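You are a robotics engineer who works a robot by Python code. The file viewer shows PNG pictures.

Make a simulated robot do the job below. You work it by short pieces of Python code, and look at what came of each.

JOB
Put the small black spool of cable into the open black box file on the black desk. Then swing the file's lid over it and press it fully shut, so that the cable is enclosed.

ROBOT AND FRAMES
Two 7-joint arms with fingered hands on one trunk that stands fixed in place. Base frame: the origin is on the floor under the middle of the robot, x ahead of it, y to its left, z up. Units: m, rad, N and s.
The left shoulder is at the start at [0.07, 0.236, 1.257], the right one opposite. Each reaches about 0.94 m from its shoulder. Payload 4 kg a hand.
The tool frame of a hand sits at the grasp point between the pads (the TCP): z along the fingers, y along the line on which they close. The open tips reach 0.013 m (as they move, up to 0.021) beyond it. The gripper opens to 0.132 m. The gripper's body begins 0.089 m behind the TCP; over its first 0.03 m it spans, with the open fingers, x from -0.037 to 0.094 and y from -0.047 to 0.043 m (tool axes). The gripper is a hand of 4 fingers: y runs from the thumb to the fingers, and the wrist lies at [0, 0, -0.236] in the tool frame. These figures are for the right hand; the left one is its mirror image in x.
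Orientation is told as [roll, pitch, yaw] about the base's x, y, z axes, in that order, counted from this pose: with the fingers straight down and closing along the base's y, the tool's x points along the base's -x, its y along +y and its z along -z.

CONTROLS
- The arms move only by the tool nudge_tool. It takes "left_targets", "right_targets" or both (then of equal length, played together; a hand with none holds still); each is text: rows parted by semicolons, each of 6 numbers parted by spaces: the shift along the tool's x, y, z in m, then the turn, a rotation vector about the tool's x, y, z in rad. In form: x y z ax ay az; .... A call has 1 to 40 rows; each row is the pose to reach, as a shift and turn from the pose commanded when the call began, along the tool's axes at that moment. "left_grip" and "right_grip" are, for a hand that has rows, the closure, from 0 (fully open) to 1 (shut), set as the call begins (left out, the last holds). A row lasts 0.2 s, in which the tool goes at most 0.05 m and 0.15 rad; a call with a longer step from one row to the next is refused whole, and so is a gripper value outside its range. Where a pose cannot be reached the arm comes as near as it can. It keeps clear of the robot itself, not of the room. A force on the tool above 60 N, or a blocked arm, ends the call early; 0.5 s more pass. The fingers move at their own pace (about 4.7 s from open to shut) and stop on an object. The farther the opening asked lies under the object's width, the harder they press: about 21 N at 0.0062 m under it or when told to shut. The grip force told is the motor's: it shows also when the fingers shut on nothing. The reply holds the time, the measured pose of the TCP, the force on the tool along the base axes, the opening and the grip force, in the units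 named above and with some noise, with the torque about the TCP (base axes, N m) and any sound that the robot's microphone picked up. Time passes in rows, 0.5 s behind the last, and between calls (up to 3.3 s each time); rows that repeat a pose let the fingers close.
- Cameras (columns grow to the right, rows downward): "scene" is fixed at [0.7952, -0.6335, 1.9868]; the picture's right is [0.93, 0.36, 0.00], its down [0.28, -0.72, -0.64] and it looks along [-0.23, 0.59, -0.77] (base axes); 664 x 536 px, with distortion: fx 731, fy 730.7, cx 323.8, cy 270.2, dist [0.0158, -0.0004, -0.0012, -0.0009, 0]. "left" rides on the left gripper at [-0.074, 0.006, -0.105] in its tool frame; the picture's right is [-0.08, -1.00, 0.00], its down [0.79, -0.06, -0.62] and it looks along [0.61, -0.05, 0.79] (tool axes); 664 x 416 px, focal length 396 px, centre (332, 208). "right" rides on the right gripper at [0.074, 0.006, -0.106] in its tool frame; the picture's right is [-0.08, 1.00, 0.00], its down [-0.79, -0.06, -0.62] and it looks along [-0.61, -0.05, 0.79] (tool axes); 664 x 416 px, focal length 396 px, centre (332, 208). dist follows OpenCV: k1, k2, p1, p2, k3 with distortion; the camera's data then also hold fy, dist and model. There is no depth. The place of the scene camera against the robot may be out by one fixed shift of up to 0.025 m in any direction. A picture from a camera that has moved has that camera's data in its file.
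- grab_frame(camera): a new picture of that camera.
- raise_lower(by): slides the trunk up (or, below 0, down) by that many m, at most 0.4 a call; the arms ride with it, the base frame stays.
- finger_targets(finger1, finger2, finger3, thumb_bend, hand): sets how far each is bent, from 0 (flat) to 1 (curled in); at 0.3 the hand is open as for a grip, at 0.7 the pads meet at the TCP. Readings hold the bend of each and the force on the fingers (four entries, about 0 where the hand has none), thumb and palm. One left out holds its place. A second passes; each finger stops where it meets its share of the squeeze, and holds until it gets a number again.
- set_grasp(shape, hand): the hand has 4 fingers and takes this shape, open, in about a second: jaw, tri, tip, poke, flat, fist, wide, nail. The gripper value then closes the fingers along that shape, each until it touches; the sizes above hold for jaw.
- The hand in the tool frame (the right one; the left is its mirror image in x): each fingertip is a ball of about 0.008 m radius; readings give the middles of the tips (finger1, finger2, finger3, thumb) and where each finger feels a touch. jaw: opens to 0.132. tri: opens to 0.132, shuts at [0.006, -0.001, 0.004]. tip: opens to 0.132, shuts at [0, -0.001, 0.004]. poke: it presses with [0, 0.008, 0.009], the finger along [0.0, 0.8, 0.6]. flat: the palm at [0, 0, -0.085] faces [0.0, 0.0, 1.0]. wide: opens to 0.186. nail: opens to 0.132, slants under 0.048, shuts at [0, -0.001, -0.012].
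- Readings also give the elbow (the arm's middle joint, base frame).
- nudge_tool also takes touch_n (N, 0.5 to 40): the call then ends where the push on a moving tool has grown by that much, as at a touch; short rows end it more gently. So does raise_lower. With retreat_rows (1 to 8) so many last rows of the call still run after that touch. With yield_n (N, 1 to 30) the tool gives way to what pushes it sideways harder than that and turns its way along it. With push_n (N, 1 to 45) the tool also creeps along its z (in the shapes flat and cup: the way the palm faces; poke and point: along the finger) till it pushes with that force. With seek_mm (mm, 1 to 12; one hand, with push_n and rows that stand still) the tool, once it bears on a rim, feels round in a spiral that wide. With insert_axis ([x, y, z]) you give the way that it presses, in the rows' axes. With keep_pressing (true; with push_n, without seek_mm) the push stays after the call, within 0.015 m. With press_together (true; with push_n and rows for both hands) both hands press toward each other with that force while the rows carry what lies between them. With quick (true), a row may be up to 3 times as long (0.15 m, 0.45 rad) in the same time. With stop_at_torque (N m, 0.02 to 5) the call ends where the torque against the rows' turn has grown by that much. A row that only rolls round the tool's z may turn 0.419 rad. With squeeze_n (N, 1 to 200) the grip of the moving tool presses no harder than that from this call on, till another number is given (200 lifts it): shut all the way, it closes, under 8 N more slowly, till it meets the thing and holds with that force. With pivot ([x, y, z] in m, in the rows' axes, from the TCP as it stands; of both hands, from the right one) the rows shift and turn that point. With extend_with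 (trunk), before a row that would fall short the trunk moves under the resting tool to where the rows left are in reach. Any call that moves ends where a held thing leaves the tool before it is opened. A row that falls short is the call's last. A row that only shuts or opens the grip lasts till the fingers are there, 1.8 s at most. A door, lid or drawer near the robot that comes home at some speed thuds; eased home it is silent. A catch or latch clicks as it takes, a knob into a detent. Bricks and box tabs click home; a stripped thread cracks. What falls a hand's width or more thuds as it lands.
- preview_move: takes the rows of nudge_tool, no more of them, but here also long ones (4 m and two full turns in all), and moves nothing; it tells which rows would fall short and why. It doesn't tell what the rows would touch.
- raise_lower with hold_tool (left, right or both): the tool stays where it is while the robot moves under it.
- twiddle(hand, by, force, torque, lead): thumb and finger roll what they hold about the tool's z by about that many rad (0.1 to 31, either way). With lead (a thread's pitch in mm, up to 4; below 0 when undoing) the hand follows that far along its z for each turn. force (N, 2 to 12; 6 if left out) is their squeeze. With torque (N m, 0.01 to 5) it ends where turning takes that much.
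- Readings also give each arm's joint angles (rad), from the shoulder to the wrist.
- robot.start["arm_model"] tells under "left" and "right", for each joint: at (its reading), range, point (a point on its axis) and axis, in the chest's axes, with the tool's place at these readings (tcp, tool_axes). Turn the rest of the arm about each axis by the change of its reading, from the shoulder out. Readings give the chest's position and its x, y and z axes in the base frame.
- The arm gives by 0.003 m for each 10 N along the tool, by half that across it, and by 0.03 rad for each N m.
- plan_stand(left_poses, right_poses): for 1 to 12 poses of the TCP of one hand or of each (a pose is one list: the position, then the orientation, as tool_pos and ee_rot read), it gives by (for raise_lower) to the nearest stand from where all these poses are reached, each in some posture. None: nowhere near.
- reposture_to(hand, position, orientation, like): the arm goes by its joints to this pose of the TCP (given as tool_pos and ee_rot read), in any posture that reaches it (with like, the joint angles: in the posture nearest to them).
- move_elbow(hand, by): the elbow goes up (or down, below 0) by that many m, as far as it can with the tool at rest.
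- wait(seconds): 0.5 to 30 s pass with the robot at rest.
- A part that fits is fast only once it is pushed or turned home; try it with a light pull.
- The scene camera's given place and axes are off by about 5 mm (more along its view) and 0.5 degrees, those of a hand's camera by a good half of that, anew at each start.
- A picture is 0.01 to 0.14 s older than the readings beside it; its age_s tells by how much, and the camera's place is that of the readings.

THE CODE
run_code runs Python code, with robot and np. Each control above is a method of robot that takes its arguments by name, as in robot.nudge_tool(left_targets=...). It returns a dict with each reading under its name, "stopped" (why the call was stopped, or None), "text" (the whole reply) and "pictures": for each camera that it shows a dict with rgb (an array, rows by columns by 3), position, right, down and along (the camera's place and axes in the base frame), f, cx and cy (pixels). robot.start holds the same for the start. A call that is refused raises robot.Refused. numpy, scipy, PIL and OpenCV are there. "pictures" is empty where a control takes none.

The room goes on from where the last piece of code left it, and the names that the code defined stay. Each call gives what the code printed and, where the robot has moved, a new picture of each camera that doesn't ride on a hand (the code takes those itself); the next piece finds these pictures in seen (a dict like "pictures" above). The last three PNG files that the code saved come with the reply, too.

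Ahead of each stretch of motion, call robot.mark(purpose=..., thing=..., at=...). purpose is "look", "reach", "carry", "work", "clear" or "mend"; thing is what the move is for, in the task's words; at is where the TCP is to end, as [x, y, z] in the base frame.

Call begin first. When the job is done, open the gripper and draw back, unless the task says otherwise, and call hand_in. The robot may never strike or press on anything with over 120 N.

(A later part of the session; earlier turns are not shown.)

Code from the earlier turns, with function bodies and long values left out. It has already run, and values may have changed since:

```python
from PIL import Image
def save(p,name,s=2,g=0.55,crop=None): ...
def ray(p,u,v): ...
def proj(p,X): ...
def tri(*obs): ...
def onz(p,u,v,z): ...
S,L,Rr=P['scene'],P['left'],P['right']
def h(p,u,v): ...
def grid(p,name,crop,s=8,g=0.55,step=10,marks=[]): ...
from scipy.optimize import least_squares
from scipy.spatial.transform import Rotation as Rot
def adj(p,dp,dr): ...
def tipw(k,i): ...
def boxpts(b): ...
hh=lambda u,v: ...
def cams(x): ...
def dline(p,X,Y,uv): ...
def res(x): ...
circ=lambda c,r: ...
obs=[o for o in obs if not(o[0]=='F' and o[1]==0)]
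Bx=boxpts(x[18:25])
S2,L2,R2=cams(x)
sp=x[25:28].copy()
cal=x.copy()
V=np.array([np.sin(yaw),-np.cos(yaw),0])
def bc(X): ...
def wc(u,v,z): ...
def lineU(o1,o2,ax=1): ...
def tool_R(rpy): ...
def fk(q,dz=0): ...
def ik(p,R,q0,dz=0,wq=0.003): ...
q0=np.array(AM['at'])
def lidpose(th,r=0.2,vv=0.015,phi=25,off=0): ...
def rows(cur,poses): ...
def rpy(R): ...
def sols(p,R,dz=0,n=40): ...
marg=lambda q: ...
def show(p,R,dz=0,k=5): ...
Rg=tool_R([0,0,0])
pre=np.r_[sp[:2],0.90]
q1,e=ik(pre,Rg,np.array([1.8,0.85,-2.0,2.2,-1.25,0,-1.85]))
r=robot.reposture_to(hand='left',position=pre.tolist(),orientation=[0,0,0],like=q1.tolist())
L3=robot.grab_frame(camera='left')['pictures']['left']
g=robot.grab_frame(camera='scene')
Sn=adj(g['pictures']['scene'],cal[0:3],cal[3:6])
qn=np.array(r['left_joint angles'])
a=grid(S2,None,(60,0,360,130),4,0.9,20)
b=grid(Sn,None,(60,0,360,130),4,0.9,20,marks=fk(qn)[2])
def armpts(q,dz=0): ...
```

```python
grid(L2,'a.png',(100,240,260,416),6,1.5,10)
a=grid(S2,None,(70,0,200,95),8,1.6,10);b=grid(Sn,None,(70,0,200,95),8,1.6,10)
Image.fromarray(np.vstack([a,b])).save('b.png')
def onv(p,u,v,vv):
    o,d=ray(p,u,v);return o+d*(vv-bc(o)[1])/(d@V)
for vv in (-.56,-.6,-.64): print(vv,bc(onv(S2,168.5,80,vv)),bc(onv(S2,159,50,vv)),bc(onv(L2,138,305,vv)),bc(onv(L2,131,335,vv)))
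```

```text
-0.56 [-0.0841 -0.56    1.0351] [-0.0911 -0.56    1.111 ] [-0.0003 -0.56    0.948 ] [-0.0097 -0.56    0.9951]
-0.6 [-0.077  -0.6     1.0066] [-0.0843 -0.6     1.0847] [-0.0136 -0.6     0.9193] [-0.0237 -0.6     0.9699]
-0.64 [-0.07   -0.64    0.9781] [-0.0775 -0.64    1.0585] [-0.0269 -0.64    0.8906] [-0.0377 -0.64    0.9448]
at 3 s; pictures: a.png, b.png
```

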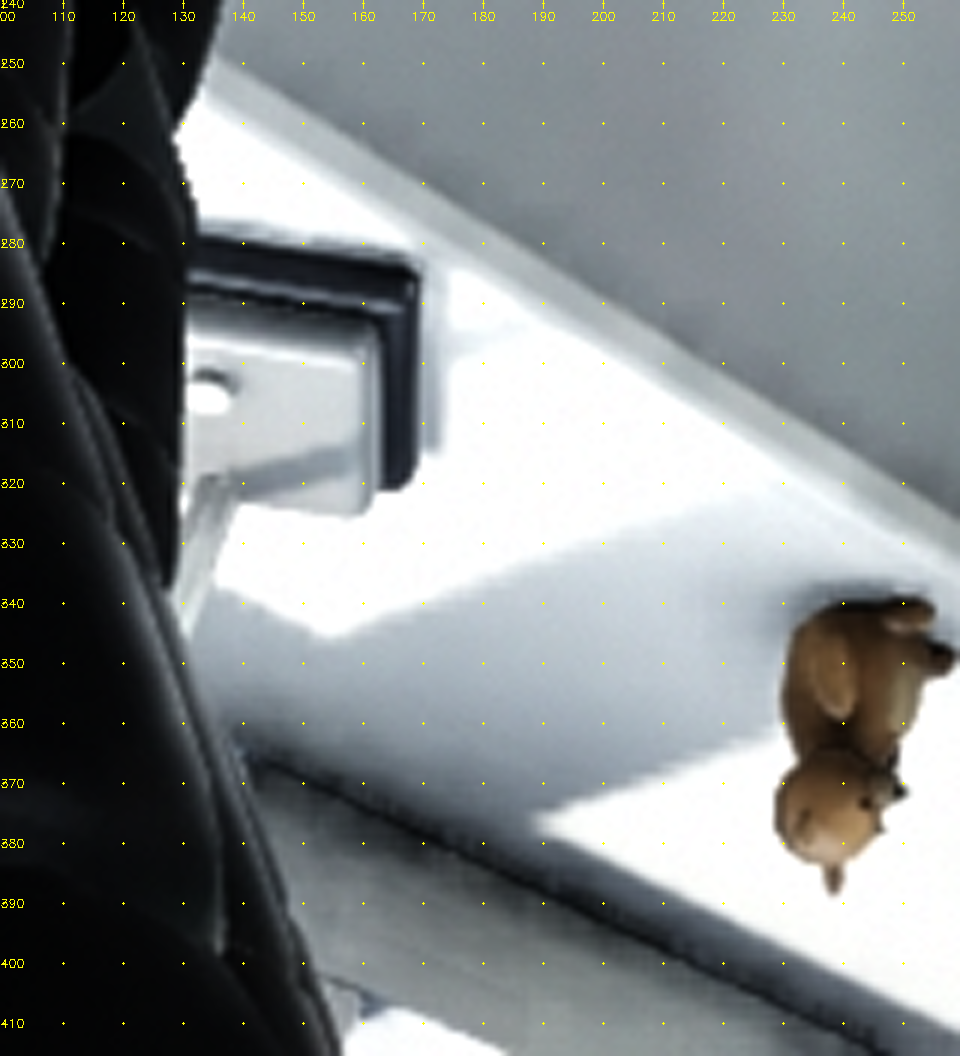

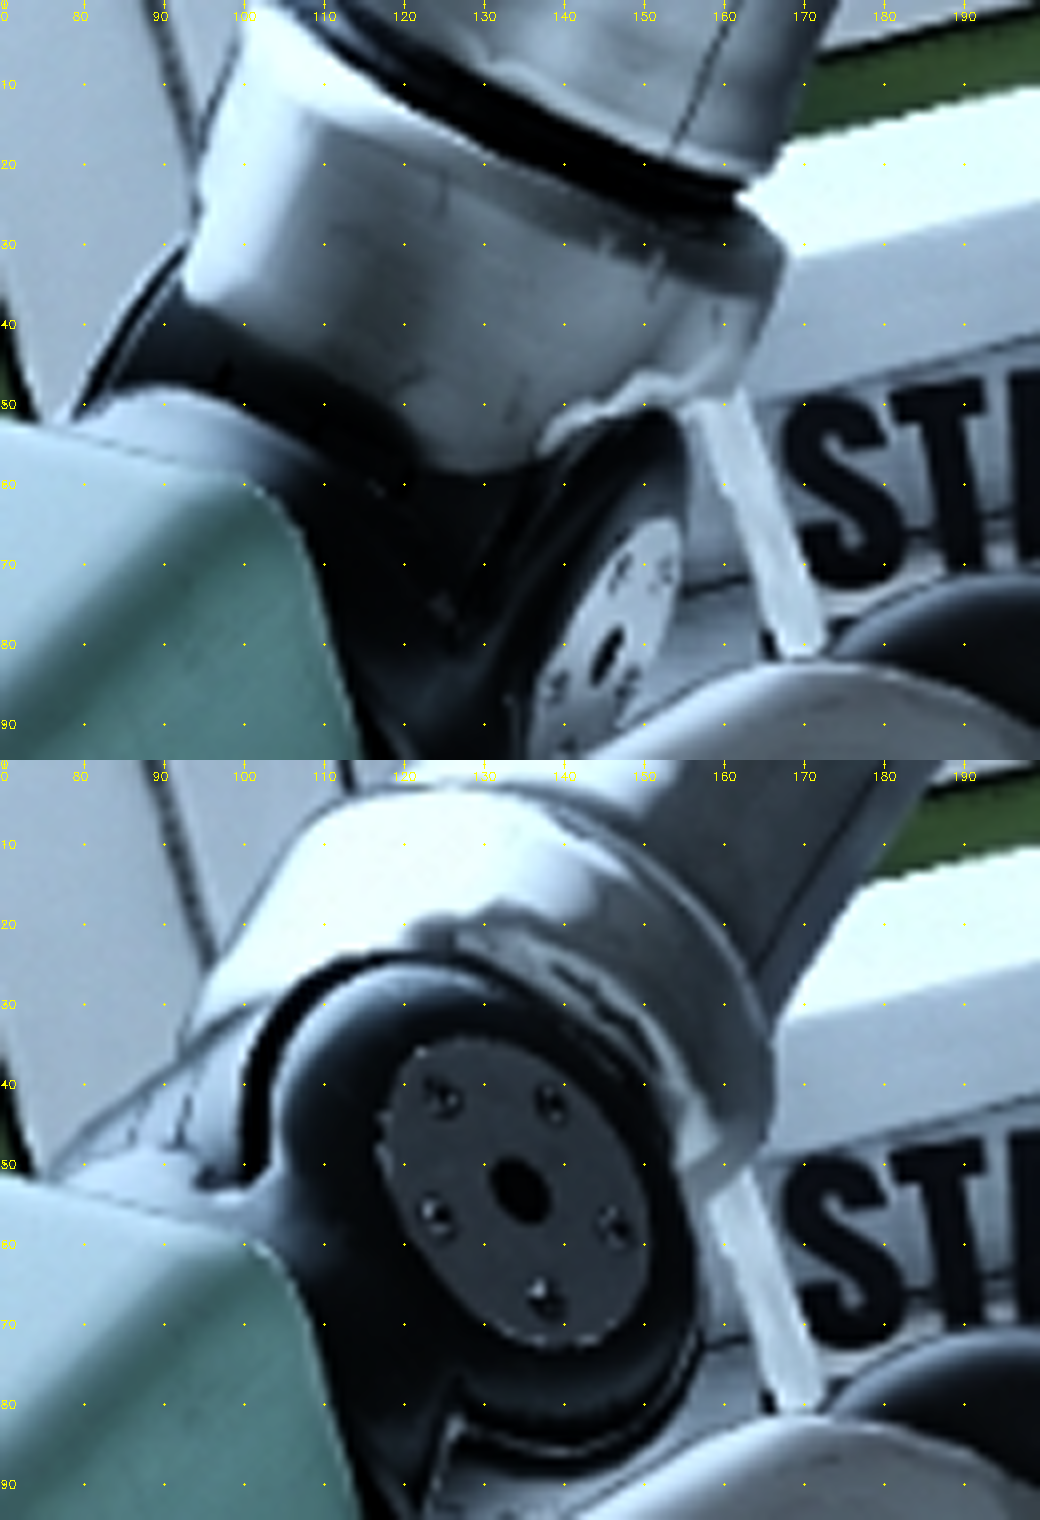

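```python
for dz in (0.10,0.14):
    print('dz',dz)
    q=np.array([1.6,0.8,-2.1,2.1,-1.1,0,-1.9])
    path=[(np.r_[sp[:2],0.92],Rg),(sp-[0,0,.018],Rg),(sp+[0,0,.08],Rg),(wc(.1,.09,.86),Rg),(wc(.1,.09,.765),Rg),(wc(.1,.09,.9),Rg),lidpose(150,vv=-0.06,phi=35)]+[lidpose(t,phi=35) for t in (150,120,90,60,30,8)]
    for i,(p,R) in enumerate(path):
        q,e=ik(p,R,q,dz);pts=fk(q,dz)[2];print(q.round(2),round(e,4),'elb',bc(pts[3]).round(2),pts[3].round(2),'wr',pts[5].round(2))
        if i==0: qa=q.copy()
    for s in [0,.1,.2,.3,.5,.7,.85,1]: print(s,armpts(qn+(qa-qn)*s,dz))
```

```text
dz 0.1
[ 1.66  0.85 -2.13  2.08 -1.1  -0.18 -1.97] 0.0 elb [ 0.14 -0.32  1.36] [0.32 0.48 1.36] wr [0.41 0.24 1.16]
[ 1.33  0.69 -2.23  1.72 -0.79 -0.29 -2.17] 0.0 elb [ 0.12 -0.28  1.27] [0.34 0.44 1.27] wr [0.41 0.24 1.  ]
[ 1.54  0.79 -2.18  1.96 -0.98 -0.25 -2.04] 0.0 elb [ 0.13 -0.3   1.33] [0.33 0.46 1.33] wr [0.41 0.24 1.1 ]
[ 1.51  0.34 -2.12  1.25 -1.01  0.11 -2.17] 0.0001 elb [ 0.09 -0.15  1.32] [0.4  0.32 1.32] wr [0.58 0.16 1.1 ]
[ 1.32  0.22 -2.19  0.98 -0.87  0.14 -2.26] 0.0 elb [ 0.06 -0.13  1.25] [0.4  0.29 1.25] wr [0.58 0.16 1.  ]
[ 1.58  0.37 -2.1   1.34 -1.06  0.13 -2.14] 0.0 elb [ 0.09 -0.16  1.35] [0.4  0.34 1.35] wr [0.58 0.16 1.14]
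[ 0.55  1.03 -2.1   2.31  0.83 -0.45 -2.13] 0.0002 elb [ 0.05 -0.46  1.18] [0.16 0.52 1.18] wr [0.15 0.21 1.03]
[ 0.64  0.87 -2.01  2.24  0.71 -0.62 -1.99] 0.0 elb [ 0.06 -0.4   1.15] [0.21 0.48 1.15] wr [0.2  0.16 1.03]
[ 0.87  1.13 -1.91  2.4   0.34 -0.62 -1.18] 0.0001 elb [ 0.09 -0.45  1.24] [0.2  0.54 1.24] wr [0.25 0.21 1.11]
[ 1.05  1.31 -1.79  2.31 -0.01 -0.37 -0.44] 0.0001 elb [ 0.09 -0.49  1.29] [0.17 0.56 1.29] wr [0.32 0.28 1.13]
[ 1.07  1.3  -1.73  2.02 -0.08 -0.09  0.03] 0.0 elb [ 0.09 -0.48  1.3 ] [0.17 0.56 1.3 ] wr [0.39 0.35 1.11]
[ 0.94  1.16 -1.67  1.65 -0.02  0.14  0.5 ] 0.0 elb [ 0.1  -0.45  1.26] [0.2  0.54 1.26] wr [0.45 0.4  1.03]
[ 0.78  1.01 -1.58  1.35  0.01  0.28  0.88] 0.0 elb [ 0.09 -0.42  1.21] [0.22 0.51 1.21] wr [0.46 0.42 0.96]
0 [array([ 0.026, -0.576,  1.412]), array([-0.008, -0.637,  1.411]), array([ 0.161, -0.328,  1.413]), array([ 0.156, -0.168,  1.149])]
0.1 [array([ 0.04 , -0.566,  1.383]), array([ 0.009, -0.629,  1.384]), array([ 0.164, -0.313,  1.377]), array([ 0.141, -0.152,  1.113])]
0.2 [array([ 0.055, -0.551,  1.358]), array([ 0.028, -0.615,  1.361]), array([ 0.162, -0.291,  1.345]), array([ 0.121, -0.132,  1.08 ])]
0.3 [array([ 0.07 , -0.53 ,  1.338]), array([ 0.048, -0.597,  1.343]), array([ 0.156, -0.263,  1.317]), array([ 0.098, -0.112,  1.05 ])]
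0.5 [array([ 0.099, -0.477,  1.315]), array([ 0.091, -0.546,  1.324]), array([ 0.132, -0.2  ,  1.277]), array([ 0.049, -0.079,  0.999])]
0.7 [array([ 0.122, -0.414,  1.317]), array([ 0.129, -0.482,  1.333]), array([ 0.097, -0.141,  1.252]), array([ 0.015, -0.067,  0.957])]
0.85 [array([ 0.133, -0.367,  1.334]), array([ 0.149, -0.431,  1.357]), array([ 0.07 , -0.108,  1.241]), array([ 0.012, -0.074,  0.933])]
1 [array([ 0.136, -0.321,  1.363]), array([ 0.158, -0.379,  1.395]), array([ 0.049, -0.086,  1.234]), array([ 0.035, -0.092,  0.92 ])]
dz 0.14
[ 1.57  0.81 -2.16  2.01 -1.02 -0.23 -2.02] 0.0 elb [ 0.14 -0.31  1.38] [0.33 0.47 1.38] wr [0.41 0.24 1.16]
[ 1.25  0.63 -2.24  1.6  -0.71 -0.28 -2.21] 0.0 elb [ 0.11 -0.26  1.29] [0.34 0.42 1.29] wr [0.41 0.24 1.  ]
[ 1.46  0.75 -2.21  1.87 -0.9  -0.28 -2.09] 0.0 elb [ 0.13 -0.29  1.35] [0.34 0.45 1.35] wr [0.41 0.24 1.1 ]
[ 1.43  0.29 -2.15  1.16 -0.95  0.11 -2.2 ] 0.0001 elb [ 0.08 -0.14  1.33] [0.4  0.31 1.33] wr [0.58 0.16 1.1 ]
[ 1.22  0.14 -2.23  0.8  -0.81  0.19 -2.29] 0.0001 elb [ 0.03 -0.12  1.26] [0.39 0.26 1.26] wr [0.58 0.16 1.  ]
[ 1.52  0.33 -2.14  1.26 -0.99  0.12 -2.16] 0.0 elb [ 0.09 -0.15  1.36] [0.4  0.32 1.36] wr [0.58 0.16 1.14]
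[ 0.51  0.97 -2.09  2.18  0.83 -0.4  -2.07] 0.0001 elb [ 0.05 -0.45  1.2 ] [0.16 0.51 1.2 ] wr [0.15 0.21 1.03]
[ 0.59  0.83 -2.    2.11  0.71 -0.55 -1.95] 0.0 elb [ 0.05 -0.4   1.18] [0.2  0.47 1.18] wr [0.2  0.16 1.03]
[ 0.77  1.08 -1.9   2.29  0.4  -0.55 -1.23] 0.0001 elb [ 0.08 -0.44  1.25] [0.2  0.53 1.25] wr [0.25 0.21 1.11]
[ 0.94  1.25 -1.78  2.22  0.09 -0.34 -0.53] 0.0001 elb [ 0.09 -0.48  1.31] [0.18 0.56 1.31] wr [0.32 0.28 1.13]
[ 0.96  1.24 -1.71  1.93 -0.   -0.07 -0.02] 0.0 elb [ 0.09 -0.47  1.31] [0.18 0.55 1.31] wr [0.39 0.35 1.11]
[ 0.84  1.09 -1.62  1.53  0.01  0.17  0.46] 0.0 elb [ 0.09 -0.44  1.27] [0.21 0.53 1.27] wr [0.45 0.4  1.03]
[ 0.69  0.91 -1.5   1.2   0.01  0.34  0.82] 0.0 elb [ 0.08 -0.4   1.22] [0.22 0.49 1.22] wr [0.46 0.42 0.96]
0 [array([ 0.026, -0.576,  1.452]), array([-0.008, -0.637,  1.451]), array([ 0.161, -0.328,  1.453]), array([ 0.156, -0.168,  1.189])]
0.1 [array([ 0.04 , -0.565,  1.422]), array([ 0.009, -0.628,  1.424]), array([ 0.166, -0.313,  1.413]), array([ 0.143, -0.152,  1.149])]
0.2 [array([ 0.056, -0.549,  1.395]), array([ 0.028, -0.614,  1.4  ]), array([ 0.166, -0.291,  1.377]), array([ 0.125, -0.132,  1.112])]
0.3 [array([ 0.071, -0.528,  1.374]), array([ 0.049, -0.594,  1.381]), array([ 0.161, -0.262,  1.345]), array([ 0.102, -0.111,  1.077])]
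0.5 [array([ 0.1  , -0.473,  1.347]), array([ 0.09 , -0.542,  1.36 ]), array([ 0.137, -0.199,  1.295]), array([ 0.053, -0.078,  1.017])]
0.7 [array([ 0.122, -0.409,  1.344]), array([ 0.127, -0.476,  1.365]), array([ 0.101, -0.14 ,  1.262]), array([ 0.016, -0.066,  0.968])]
0.85 [array([ 0.132, -0.359,  1.357]), array([ 0.147, -0.421,  1.385]), array([ 0.074, -0.107,  1.245]), array([ 0.012, -0.074,  0.938])]
1 [array([ 0.135, -0.31 ,  1.382]), array([ 0.156, -0.366,  1.419]), array([ 0.053, -0.086,  1.233]), array([ 0.035, -0.092,  0.92 ])]
at 3 s; pictures: none, as the robot has not moved
```

```python
def brief(r,k='left'):
    for l in r['text'].split('\n'):
        if l.startswith('right_' if k=='left' else 'left_') or l.startswith('chest axes'): continue
        print(l)
robot.mark(purpose='mend',thing='left forearm, lifted off the thing it touched by the window',at=[0.444,0.385,1.167])
r=robot.raise_lower(by=0.12);brief(r)
L4=robot.grab_frame(camera='left')['pictures']['left']
grid(L4,'a.png',(0,0,664,416),2,0.7,step=40,marks=circ(sp,0.025)+[sp,Bx['A'],Bx['E']])
```

```text
time: 5.1
left_tool_pos: [0.446, 0.3852, 1.1657]
left_ee_rot: [-0.577, -0.09, 0.408]
left_force: [-0.2, -0.1, -0.8]
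left_torque: [0.02, 0.0, 0.0]
left_grip_width: 0.1319
left_grip_force: 0.1
left_shape: jaw
left_bend: [0.3, 0.3, 0.3, 0.3]
left_finger forces: [0.1, 0.0, 0.1, 0.0, 0.0, 0.0]
left_fingertips: [[-0.0225, 0.0739, 0.0051], [-0.0004, 0.0738, 0.0045], [0.0216, 0.0737, 0.0044], [0.0, -0.0758, 0.0043]]
left_joint angles: [0.649, 1.752, -0.593, 2.077, -1.03, 0.461, -2.194]
left_elbow: [0.0594, 0.5802, 1.432]
the left forearm leant on something, up to 8 N
trunk travel left (down, up): [-0.858, 0.082]
chest position: [0.004, 0.0015, 1.3785]
stops so far: 1
at 5 s; pictures: scene, a.png
```

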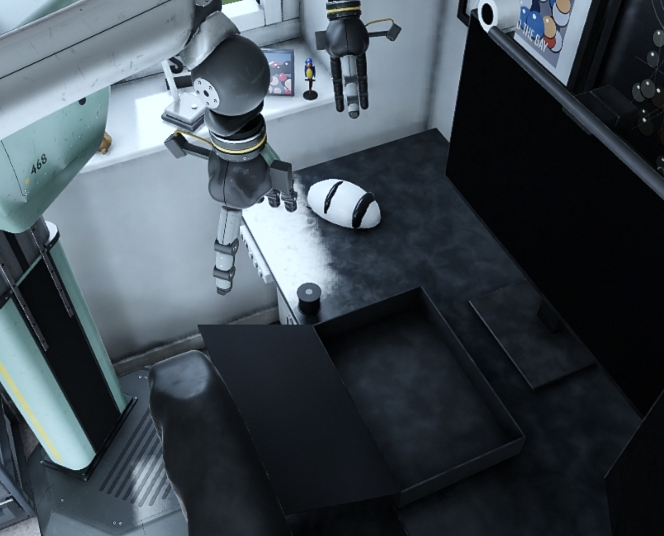

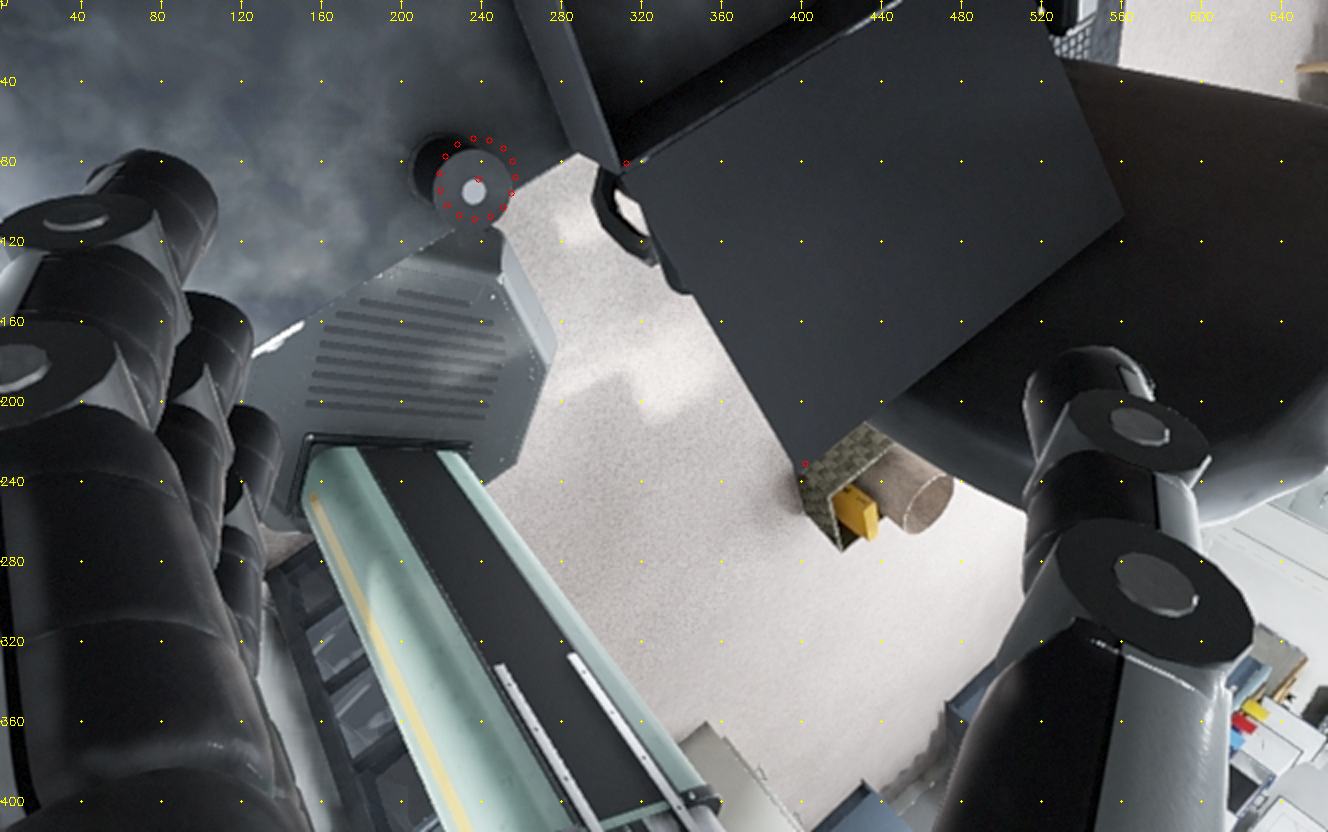

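```python
DZ=0.12
qn=np.array(r['left_joint angles'])
pre=np.r_[sp[:2],0.91]
q1,e=ik(pre,Rg,np.array([1.75,0.72,-2.35,2.05,-0.9,-0.15,-1.95]),DZ);print(q1,e)
for s in [0,.1,.2,.3,.5,.7,.85,1]: print(s,armpts(qn+(q1-qn)*s,DZ))
robot.mark(purpose='reach',thing='small black spool of cable',at=[float(sp[0]),float(sp[1]),0.762])
r=robot.reposture_to(hand='left',position=pre.tolist(),orientation=[0,0,0],like=q1.tolist())
brief(r)
L5=robot.grab_frame(camera='left')['pictures']['left']
grid(L5,'a.png',(0,0,664,416),2,0.7,step=40,marks=circ(sp,0.025)+[sp,Bx['A'],Bx['E']])
```

```text
[ 1.7383  0.7365 -2.3689  2.0385 -0.8952 -0.1736 -1.9524] 1.5351368613000059e-06
0 [array([ 0.027, -0.575,  1.43 ]), array([-0.007, -0.637,  1.43 ]), array([ 0.161, -0.327,  1.431]), array([ 0.155, -0.168,  1.167])]
0.1 [array([ 0.042, -0.564,  1.398]), array([ 0.012, -0.627,  1.4  ]), array([ 0.165, -0.31 ,  1.389]), array([ 0.138, -0.146,  1.128])]
0.2 [array([ 0.059, -0.546,  1.371]), array([ 0.033, -0.61 ,  1.376]), array([ 0.163, -0.284,  1.351]), array([ 0.114, -0.12 ,  1.091])]
0.3 [array([ 0.076, -0.521,  1.35 ]), array([ 0.056, -0.588,  1.358]), array([ 0.155, -0.252,  1.319]), array([ 0.086, -0.094,  1.059])]
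0.5 [array([ 0.106, -0.459,  1.329]), array([ 0.102, -0.527,  1.343]), array([ 0.125, -0.183,  1.272]), array([ 0.027, -0.055,  1.003])]
0.7 [array([ 0.128, -0.388,  1.338]), array([ 0.139, -0.453,  1.362]), array([ 0.085, -0.126,  1.244]), array([-0.011, -0.047,  0.954])]
0.85 [array([ 0.136, -0.335,  1.364]), array([ 0.155, -0.394,  1.397]), array([ 0.06 , -0.099,  1.23 ]), array([-0.006, -0.063,  0.925])]
1 [array([ 0.133, -0.288,  1.402]), array([ 0.155, -0.338,  1.446]), array([ 0.048, -0.086,  1.224]), array([ 0.035, -0.092,  0.91 ])]
time: 9.2
left_tool_pos: [0.4098, 0.2434, 0.9086]
left_ee_rot: [-0.005, 0.004, 0.0]
left_force: [-0.5, -0.4, 0.3]
left_torque: [0.0, -0.04, -0.01]
left_grip_width: 0.1319
left_grip_force: 0.1
left_shape: jaw
left_bend: [0.3, 0.3, 0.3, 0.3]
left_finger forces: [0.0, 0.0, 0.1, 0.0, 0.0, 0.1]
left_fingertips: [[-0.0225, 0.0739, 0.0051], [-0.0004, 0.0738, 0.0045], [0.0216, 0.0737, 0.0044], [0.0, -0.0758, 0.0043]]
left_joint angles: [1.712, 0.763, -2.327, 2.051, -0.927, -0.19, -1.957]
left_elbow: [0.3359, 0.4612, 1.3964]
trunk travel left (down, up): [-0.858, 0.082]
chest position: [0.005, 0.0026, 1.3796]
stops so far: 1
at 9 s; pictures: scene, a.png
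```

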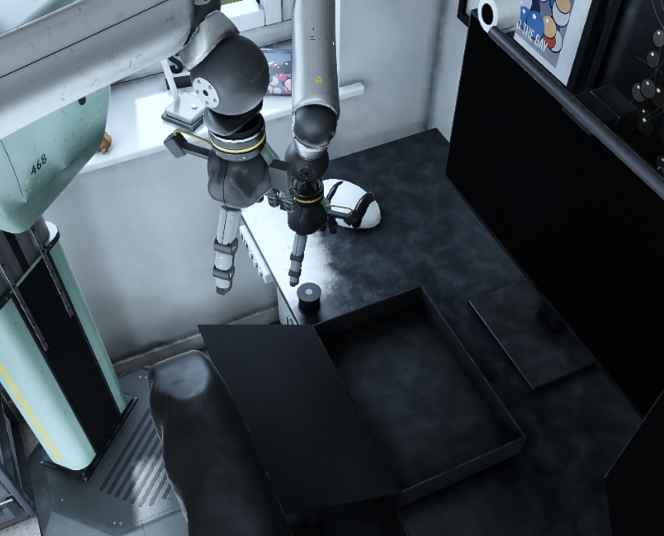

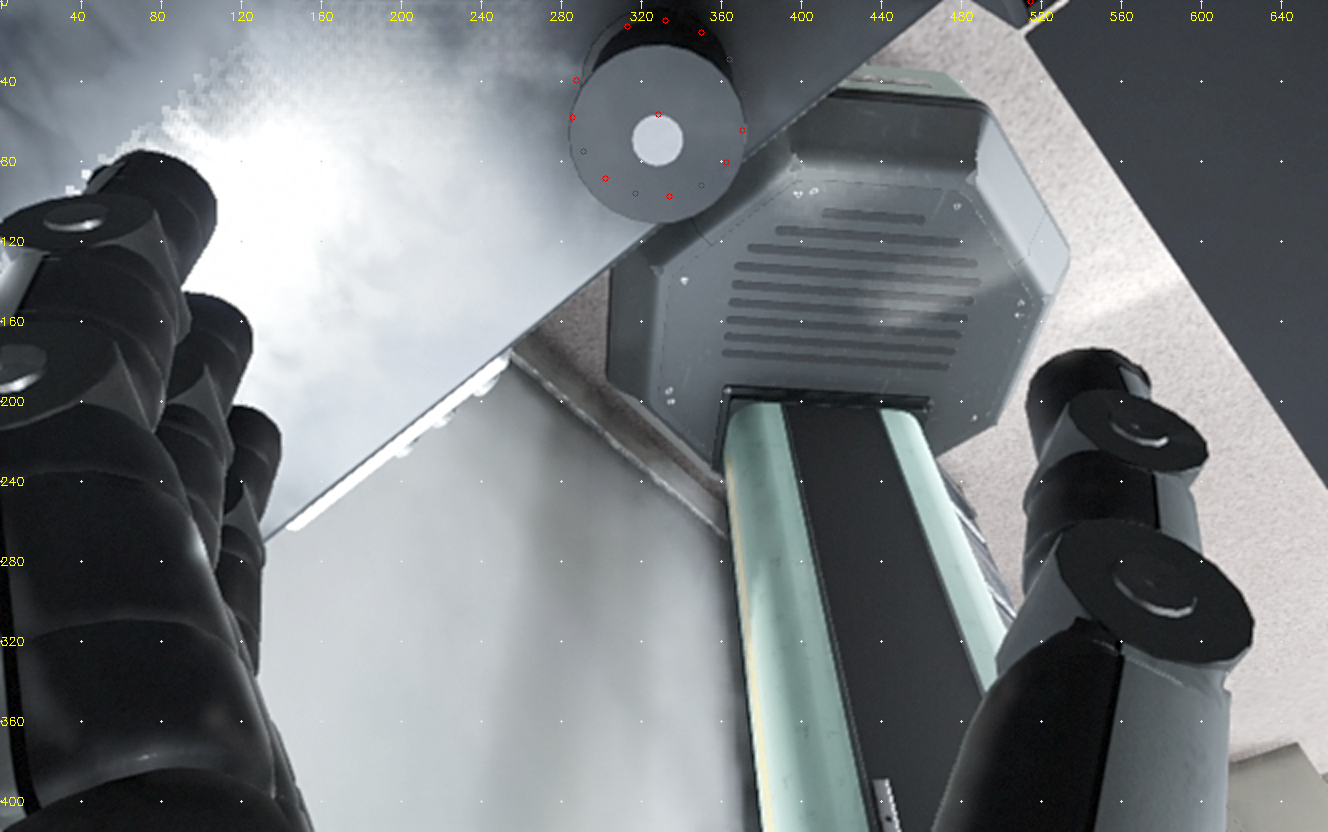

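```python
def adjc(p,dp,dr):
    M=np.c_[p['right'],p['down'],p['along']];return adj(p,M@dp,M@dr)
def cams(x): return [adj(S,x[0:3],x[3:6]),adjc(L,x[6:9],x[9:12]),adj(Rr,x[12:15],x[15:18])]+[adjc(p,x[6:9],x[9:12]) for p in (L3,L4,L5)]
obs+=[('sp',3,(280.3,126.3)),('A',3,(366,112.5)),('E',3,(460,283)),('F',3,(635.5,132)),('sp',4,(236.5,95)),('A',4,(311,86)),('E',4,(400.5,236.5)),('F',4,(561.5,107)),('sp',5,(328.3,69.5)),('A',5,(512,16.5))]
xx=cal.copy();xx[6:12]=0
sol=least_squares(res,xx,loss='soft_l1');x=sol.x
print(x[:18].reshape(3,6),x[18:25],x[25:]);print(res(x).round(1))
print(np.sqrt(np.diag(np.linalg.inv(sol.jac.T@sol.jac))))
Bx=boxpts(x[18:25]);print(Bx);C=cams(x);sp=x[25:28].copy();cal=x.copy()
yaw=x[21];U=np.array([np.cos(yaw),np.sin(yaw),0]);V=np.array([np.sin(yaw),-np.cos(yaw),0]);A0=Bx['A'].copy()
print('diam',np.linalg.norm(onz(C[5],284,66,sp[2])-onz(C[5],372.5,66,sp[2])))
grid(C[3],'a.png',(300,60,420,160),8,0.6,marks=[Bx['A']])
grid(C[5],'b.png',(270,0,560,120),4,0.6,step=20,marks=[Bx['A'],sp]+circ(sp,.025)+circ(sp-[0,0,.047],.025))
```

```text
[[-0.0199  0.0113 -0.0016  0.0022  0.0041 -0.0058]
 [-0.001  -0.0046 -0.0038  0.0015  0.0082 -0.0005]
 [ 0.      0.0014 -0.0006  0.0058 -0.0015 -0.0027]] [0.4505 0.1546 0.7994 0.7844 0.3772 0.25   2.6121] [0.4102 0.2444 0.7819]
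[-0.2  0.3  0.5  0.   0.9  0.3  0.4  0.5 -1.  -0.5 -0.1  0.2  0.1 -0.
 -1.5 -0.1  0.1 -2.3  0.7 -0.1 -0.4 -0.3 -0.2  0.2  0.9 -1.2  0.6  0.5
 -0.1  2.1 -1.7 -0.9  0.3 -0.3  0.2  0.4  0.2 -0.1 -0.5  0.  -1.9  2.
 -0.   0.6 -1.2 -0.5  1.1  0.1  0.8  0.7 -0.  -1.1  0.7  0.1 -0.3  0.1
  0.  -0.6 -0.2 -0.2 -0.   3.  -0.9 -1.3  0.8 -0.1  0.4  0.7 -1.  -0.3
 -1.5 -1.3  0.3  1.6 -0.1  0.   0.5 -0.2  1.2 -0.3 -0.5]
[0.0053 0.003  0.0053 0.0036 0.0055 0.0028 0.0023 0.0026 0.0019 0.0022
 0.0026 0.0028 0.0023 0.0029 0.0024 0.0048 0.0042 0.0038 0.0022 0.0021
 0.0026 0.0033 0.0017 0.0012 0.0089 0.0022 0.0023 0.0028]
{'A': array([0.4505, 0.1546, 0.7994]), 'B': array([0.6274, 0.3311, 0.7994]), 'C': array([0.8939, 0.0642, 0.7994]), 'D': array([ 0.717 , -0.1124,  0.7994]), 'E': array([0.2978, 0.0021, 0.9257]), 'F': array([ 0.5643, -0.2648,  0.9257])}
diam 0.051720332629970195
at 9 s; pictures: a.png, b.png
```

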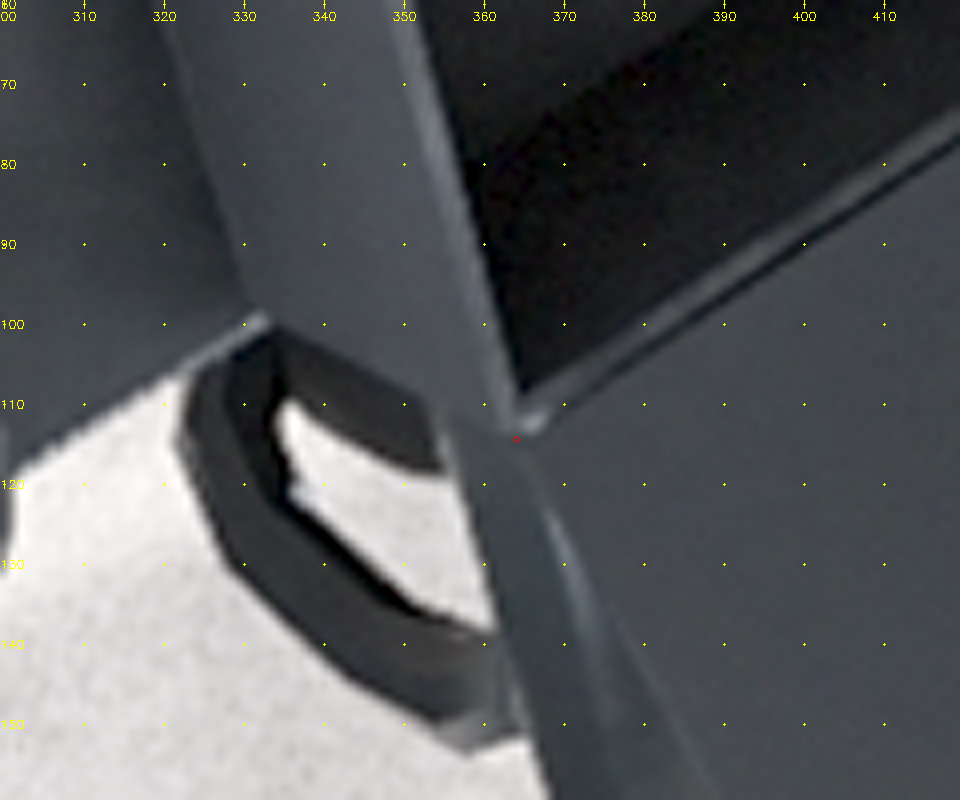

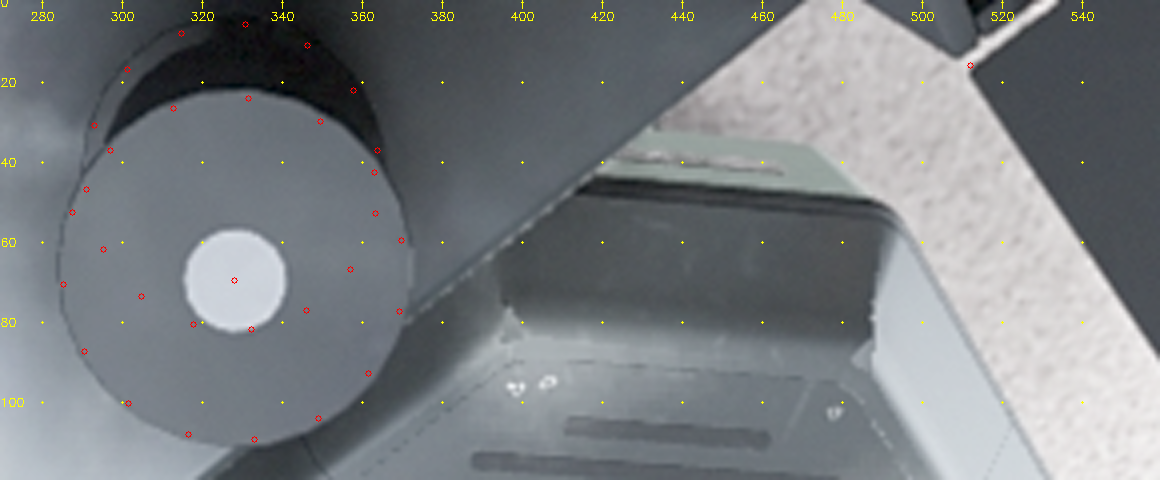

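```python
from scipy.spatial.transform import Slerp
from scipy.interpolate import PchipInterpolator
cmd=(pre.copy(),Rg.copy())
def meas(r): return np.array(r['left_tool_pos']),tool_R(r['left_ee_rot'])
def smooth(way,ds=0.03,da=0.11,ease=True,start=None):
    W=[start or cmd]+list(way)
    d=[max(np.linalg.norm(b[0]-a[0])/ds,Rot.from_matrix(a[1].T@b[1]).magnitude()/da,1e-3) for a,b in zip(W,W[1:])]
    t=np.r_[0,np.cumsum(d)];f=PchipInterpolator(t,np.array([w[0] for w in W]));sl=Slerp(t,Rot.from_matrix([w[1] for w in W]))
    n=int(np.ceil(t[-1]))+(1 if ease else 0)
    w=np.ones(n)
    if ease and n>2: w[0]=w[-1]=0.5
    ts=np.minimum(np.cumsum(w)/w.sum()*t[-1],t[-1])
    return [(f(s),sl(s).as_matrix()) for s in ts]
def go(poses,**kw):
    global cmd,r
    r=robot.nudge_tool(left_targets=rows(cmd,poses),**kw)
    cmd=meas(r) if r['stopped'] else (np.array(poses[-1][0]),poses[-1][1])
    return r
def lpic(name='a.png',marks=[],g=0.7):
    p=adjc(robot.grab_frame(camera='left')['pictures']['left'],cal[6:9],cal[9:12]);grid(p,name,(0,0,664,416),2,g,step=40,marks=marks);return p
def spic(name='b.png',crop=(180,150,560,536),s=3,marks=[]):
    p=adj(robot.grab_frame(camera='scene')['pictures']['scene'],cal[0:3],cal[3:6]);grid(p,name,crop,s,0.55,step=20,marks=marks);return p
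gp=np.r_[sp[0],sp[1]+0.001,0.764]
path=smooth([(gp,Rg)],ds=0.02)
print(robot.preview_move(left_targets=rows(cmd,path+[(gp+[0,0,.09],Rg),(wc(.11,.1,.86),Rg),(wc(.11,.1,.762),Rg)]))['text'])
robot.mark(purpose='reach',thing='small black spool of cable',at=gp.tolist())
go(path,left_grip=0.42);brief(r)
if not r['stopped'] and np.linalg.norm(meas(r)[0]-gp)<0.004:
    go([cmd]*2,left_grip=1.0,squeeze_n=10);brief(r)
lpic();spic();
```

```text
every row is in reach
left fingertips at the last pose, as now bent (base frame): [[0.622, 0.235, 0.757], [0.599, 0.235, 0.757], [0.576, 0.235, 0.757], [0.599, 0.085, 0.758]]
time: 11.6
left_tool_pos: [0.4094, 0.2453, 0.7619]
left_ee_rot: [0.001, -0.002, 0.0]
left_force: [-0.2, 0.0, 1.1]
left_torque: [0.0, -0.02, -0.01]
left_grip_width: 0.0761
left_grip_force: 0.1
left_shape: jaw
left_bend: [0.47, 0.47, 0.47, 0.48]
left_finger forces: [0.0, 0.1, 0.0, 0.1, 0.1, 0.1]
left_fingertips: [[-0.0229, 0.0455, 0.005], [-0.0002, 0.0463, 0.0059], [0.0225, 0.0461, 0.005], [-0.0003, -0.0469, 0.0036]]
left_joint angles: [1.267, 0.686, -2.194, 1.682, -0.771, -0.318, -2.199]
left_elbow: [0.3366, 0.4356, 1.2755]
left joints allow a turn about the tool's z of: [0.873, -5.585]
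trunk travel left (down, up): [-0.858, 0.082]
chest position: [0.0045, 0.0017, 1.3783]
stops so far: 1
time: 14.5
left_tool_pos: [0.4093, 0.2455, 0.7618]
left_ee_rot: [0.001, -0.002, 0.0]
left_force: [0.7, -0.7, -0.2]
left_mean force: [0.01, 0.1, 0.0]
left_torque: [0.02, 0.02, 0.0]
left_grip_width: 0.0408
left_grip_force: 10.2
left_shape: jaw
left_bend: [0.64, 0.57, 0.62, 0.54]
left_finger forces: [2.4, 2.9, 3.6, 0.0, 8.6, 0.0]
left_fingertips: [[-0.0229, 0.0183, 0.0044], [-0.0001, 0.0293, 0.0051], [0.0231, 0.0211, 0.0061], [-0.001, -0.0352, 0.0039]]
left_touch: [[-0.0177, 0.013, 0.0043], [-0.0007, 0.0236, 0.0049], [0.0187, 0.0163, 0.0049], [0.0014, -0.0275, 0.003]]
left_joint angles: [1.267, 0.686, -2.194, 1.682, -0.771, -0.318, -2.199]
left_elbow: [0.3366, 0.4356, 1.2755]
left joints allow a turn about the tool's z of: [0.873, -5.585]
trunk travel left (down, up): [-0.858, 0.082]
chest position: [0.0046, 0.0018, 1.3783]
stops so far: 1
at 15 s; pictures: scene, a.png, b.png
```

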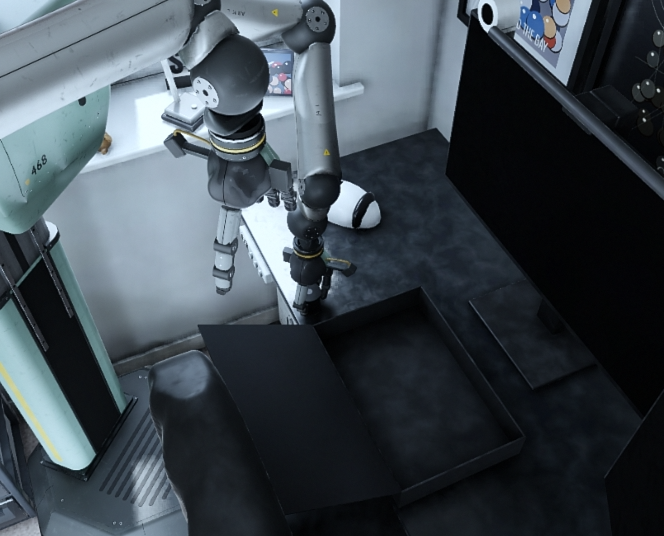

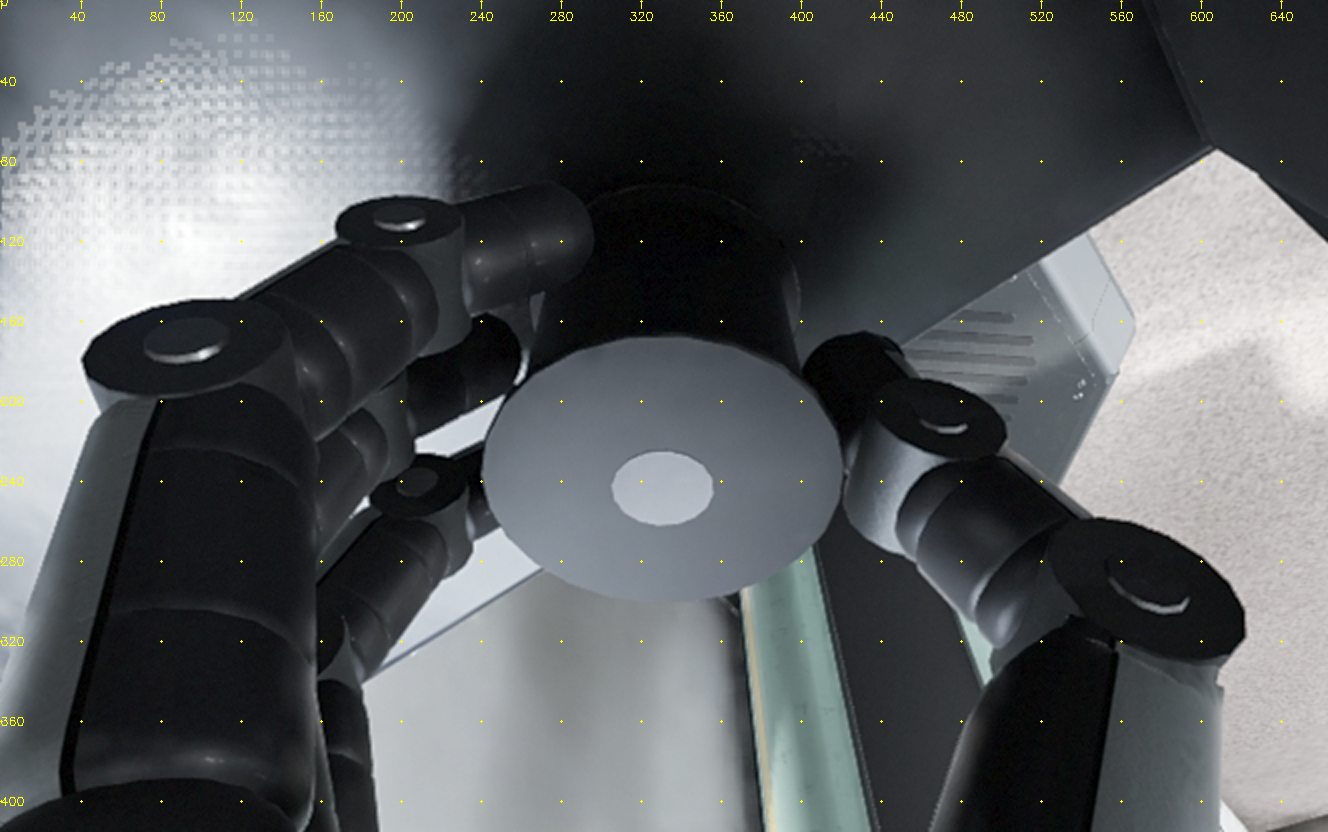

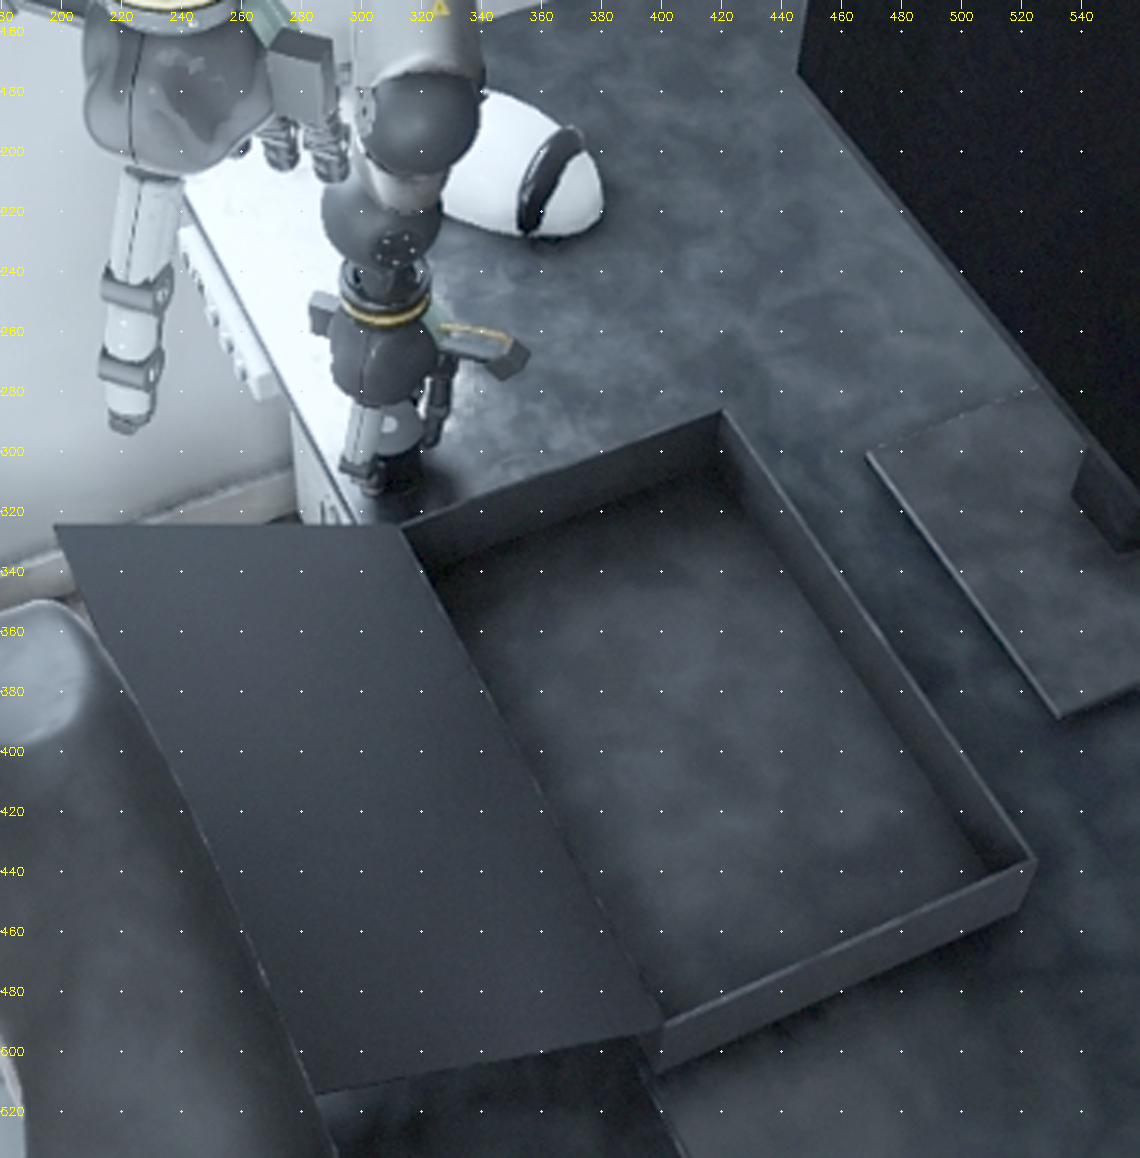

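```python
pp=wc(.11,.105,.767)
robot.mark(purpose='carry',thing='small black spool of cable into the box file',at=pp.tolist())
path=smooth([(wc(.037,-.089,.82),Rg),(wc(.048,-.06,.858),Rg),(wc(.072,0,.868),Rg),(wc(.098,.07,.858),Rg),(wc(.109,.102,.82),Rg),(wc(.11,.105,.777),Rg)],ds=0.025)
go(path);brief(r)
if not r['stopped'] and r['left_grip_width']>0.03:
    go([(wc(.11,.105,z),Rg) for z in np.arange(.774,.7605,-.002)],touch_n=2.5);brief(r)
L6=lpic();spic();
```

```text
time: 18.7
left_tool_pos: [0.602, 0.1586, 0.7766]
left_ee_rot: [0.001, -0.002, 0.0]
left_force: [0.6, -0.5, -0.9]
left_torque: [0.0, 0.03, -0.02]
left_grip_width: 0.0405
left_grip_force: 10.2
left_shape: jaw
left_bend: [0.64, 0.57, 0.62, 0.54]
left_finger forces: [2.4, 2.9, 3.5, 0.1, 8.8, 0.0]
left_fingertips: [[-0.0229, 0.0183, 0.0044], [-0.0001, 0.0293, 0.0051], [0.0229, 0.0204, 0.0064], [-0.001, -0.0352, 0.0039]]
left_touch: [[-0.0188, 0.013, 0.0051], [-0.0002, 0.0232, 0.0048], [0.0195, 0.016, 0.0054], [0.0008, -0.0283, 0.0031]]
left_joint angles: [1.267, 0.175, -2.136, 0.84, -0.902, 0.148, -2.335]
left_elbow: [0.3988, 0.2723, 1.2591]
left joints allow a turn about the tool's z of: [0.873, -6.283]
trunk travel left (down, up): [-0.858, 0.082]
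chest position: [0.0059, 0.0009, 1.3789]
stops so far: 1
time: 20.7
left_tool_pos: [0.602, 0.1588, 0.7656]
left_ee_rot: [0.001, -0.001, 0.0]
left_force: [-0.2, 0.0, -0.8]
left_torque: [0.02, -0.03, -0.02]
left_grip_width: 0.0402
left_grip_force: 10.0
left_shape: jaw
left_bend: [0.64, 0.57, 0.62, 0.54]
left_finger forces: [2.5, 3.0, 4.0, 0.0, 9.1, 0.1]
left_fingertips: [[-0.0229, 0.0183, 0.0044], [-0.0001, 0.0293, 0.0051], [0.0229, 0.0204, 0.0064], [-0.001, -0.0352, 0.0039]]
left_touch: [[-0.0191, 0.013, 0.0054], [-0.0004, 0.0236, 0.0045], [0.0186, 0.0159, 0.0059], [0.0008, -0.0278, 0.0023]]
left_joint angles: [1.244, 0.155, -2.147, 0.794, -0.888, 0.162, -2.346]
left_elbow: [0.3949, 0.2621, 1.2522]
left joints allow a turn about the tool's z of: [0.873, -6.283]
trunk travel left (down, up): [-0.858, 0.082]
chest position: [0.006, 0.0008, 1.3789]
stops so far: 1
stopped in row 7 (left hand): the force on the tool changed by as much as was asked; the commanded pose now lies on the row's line, as far along as the tool got
at 21 s; pictures: scene, a.png, b.png
```

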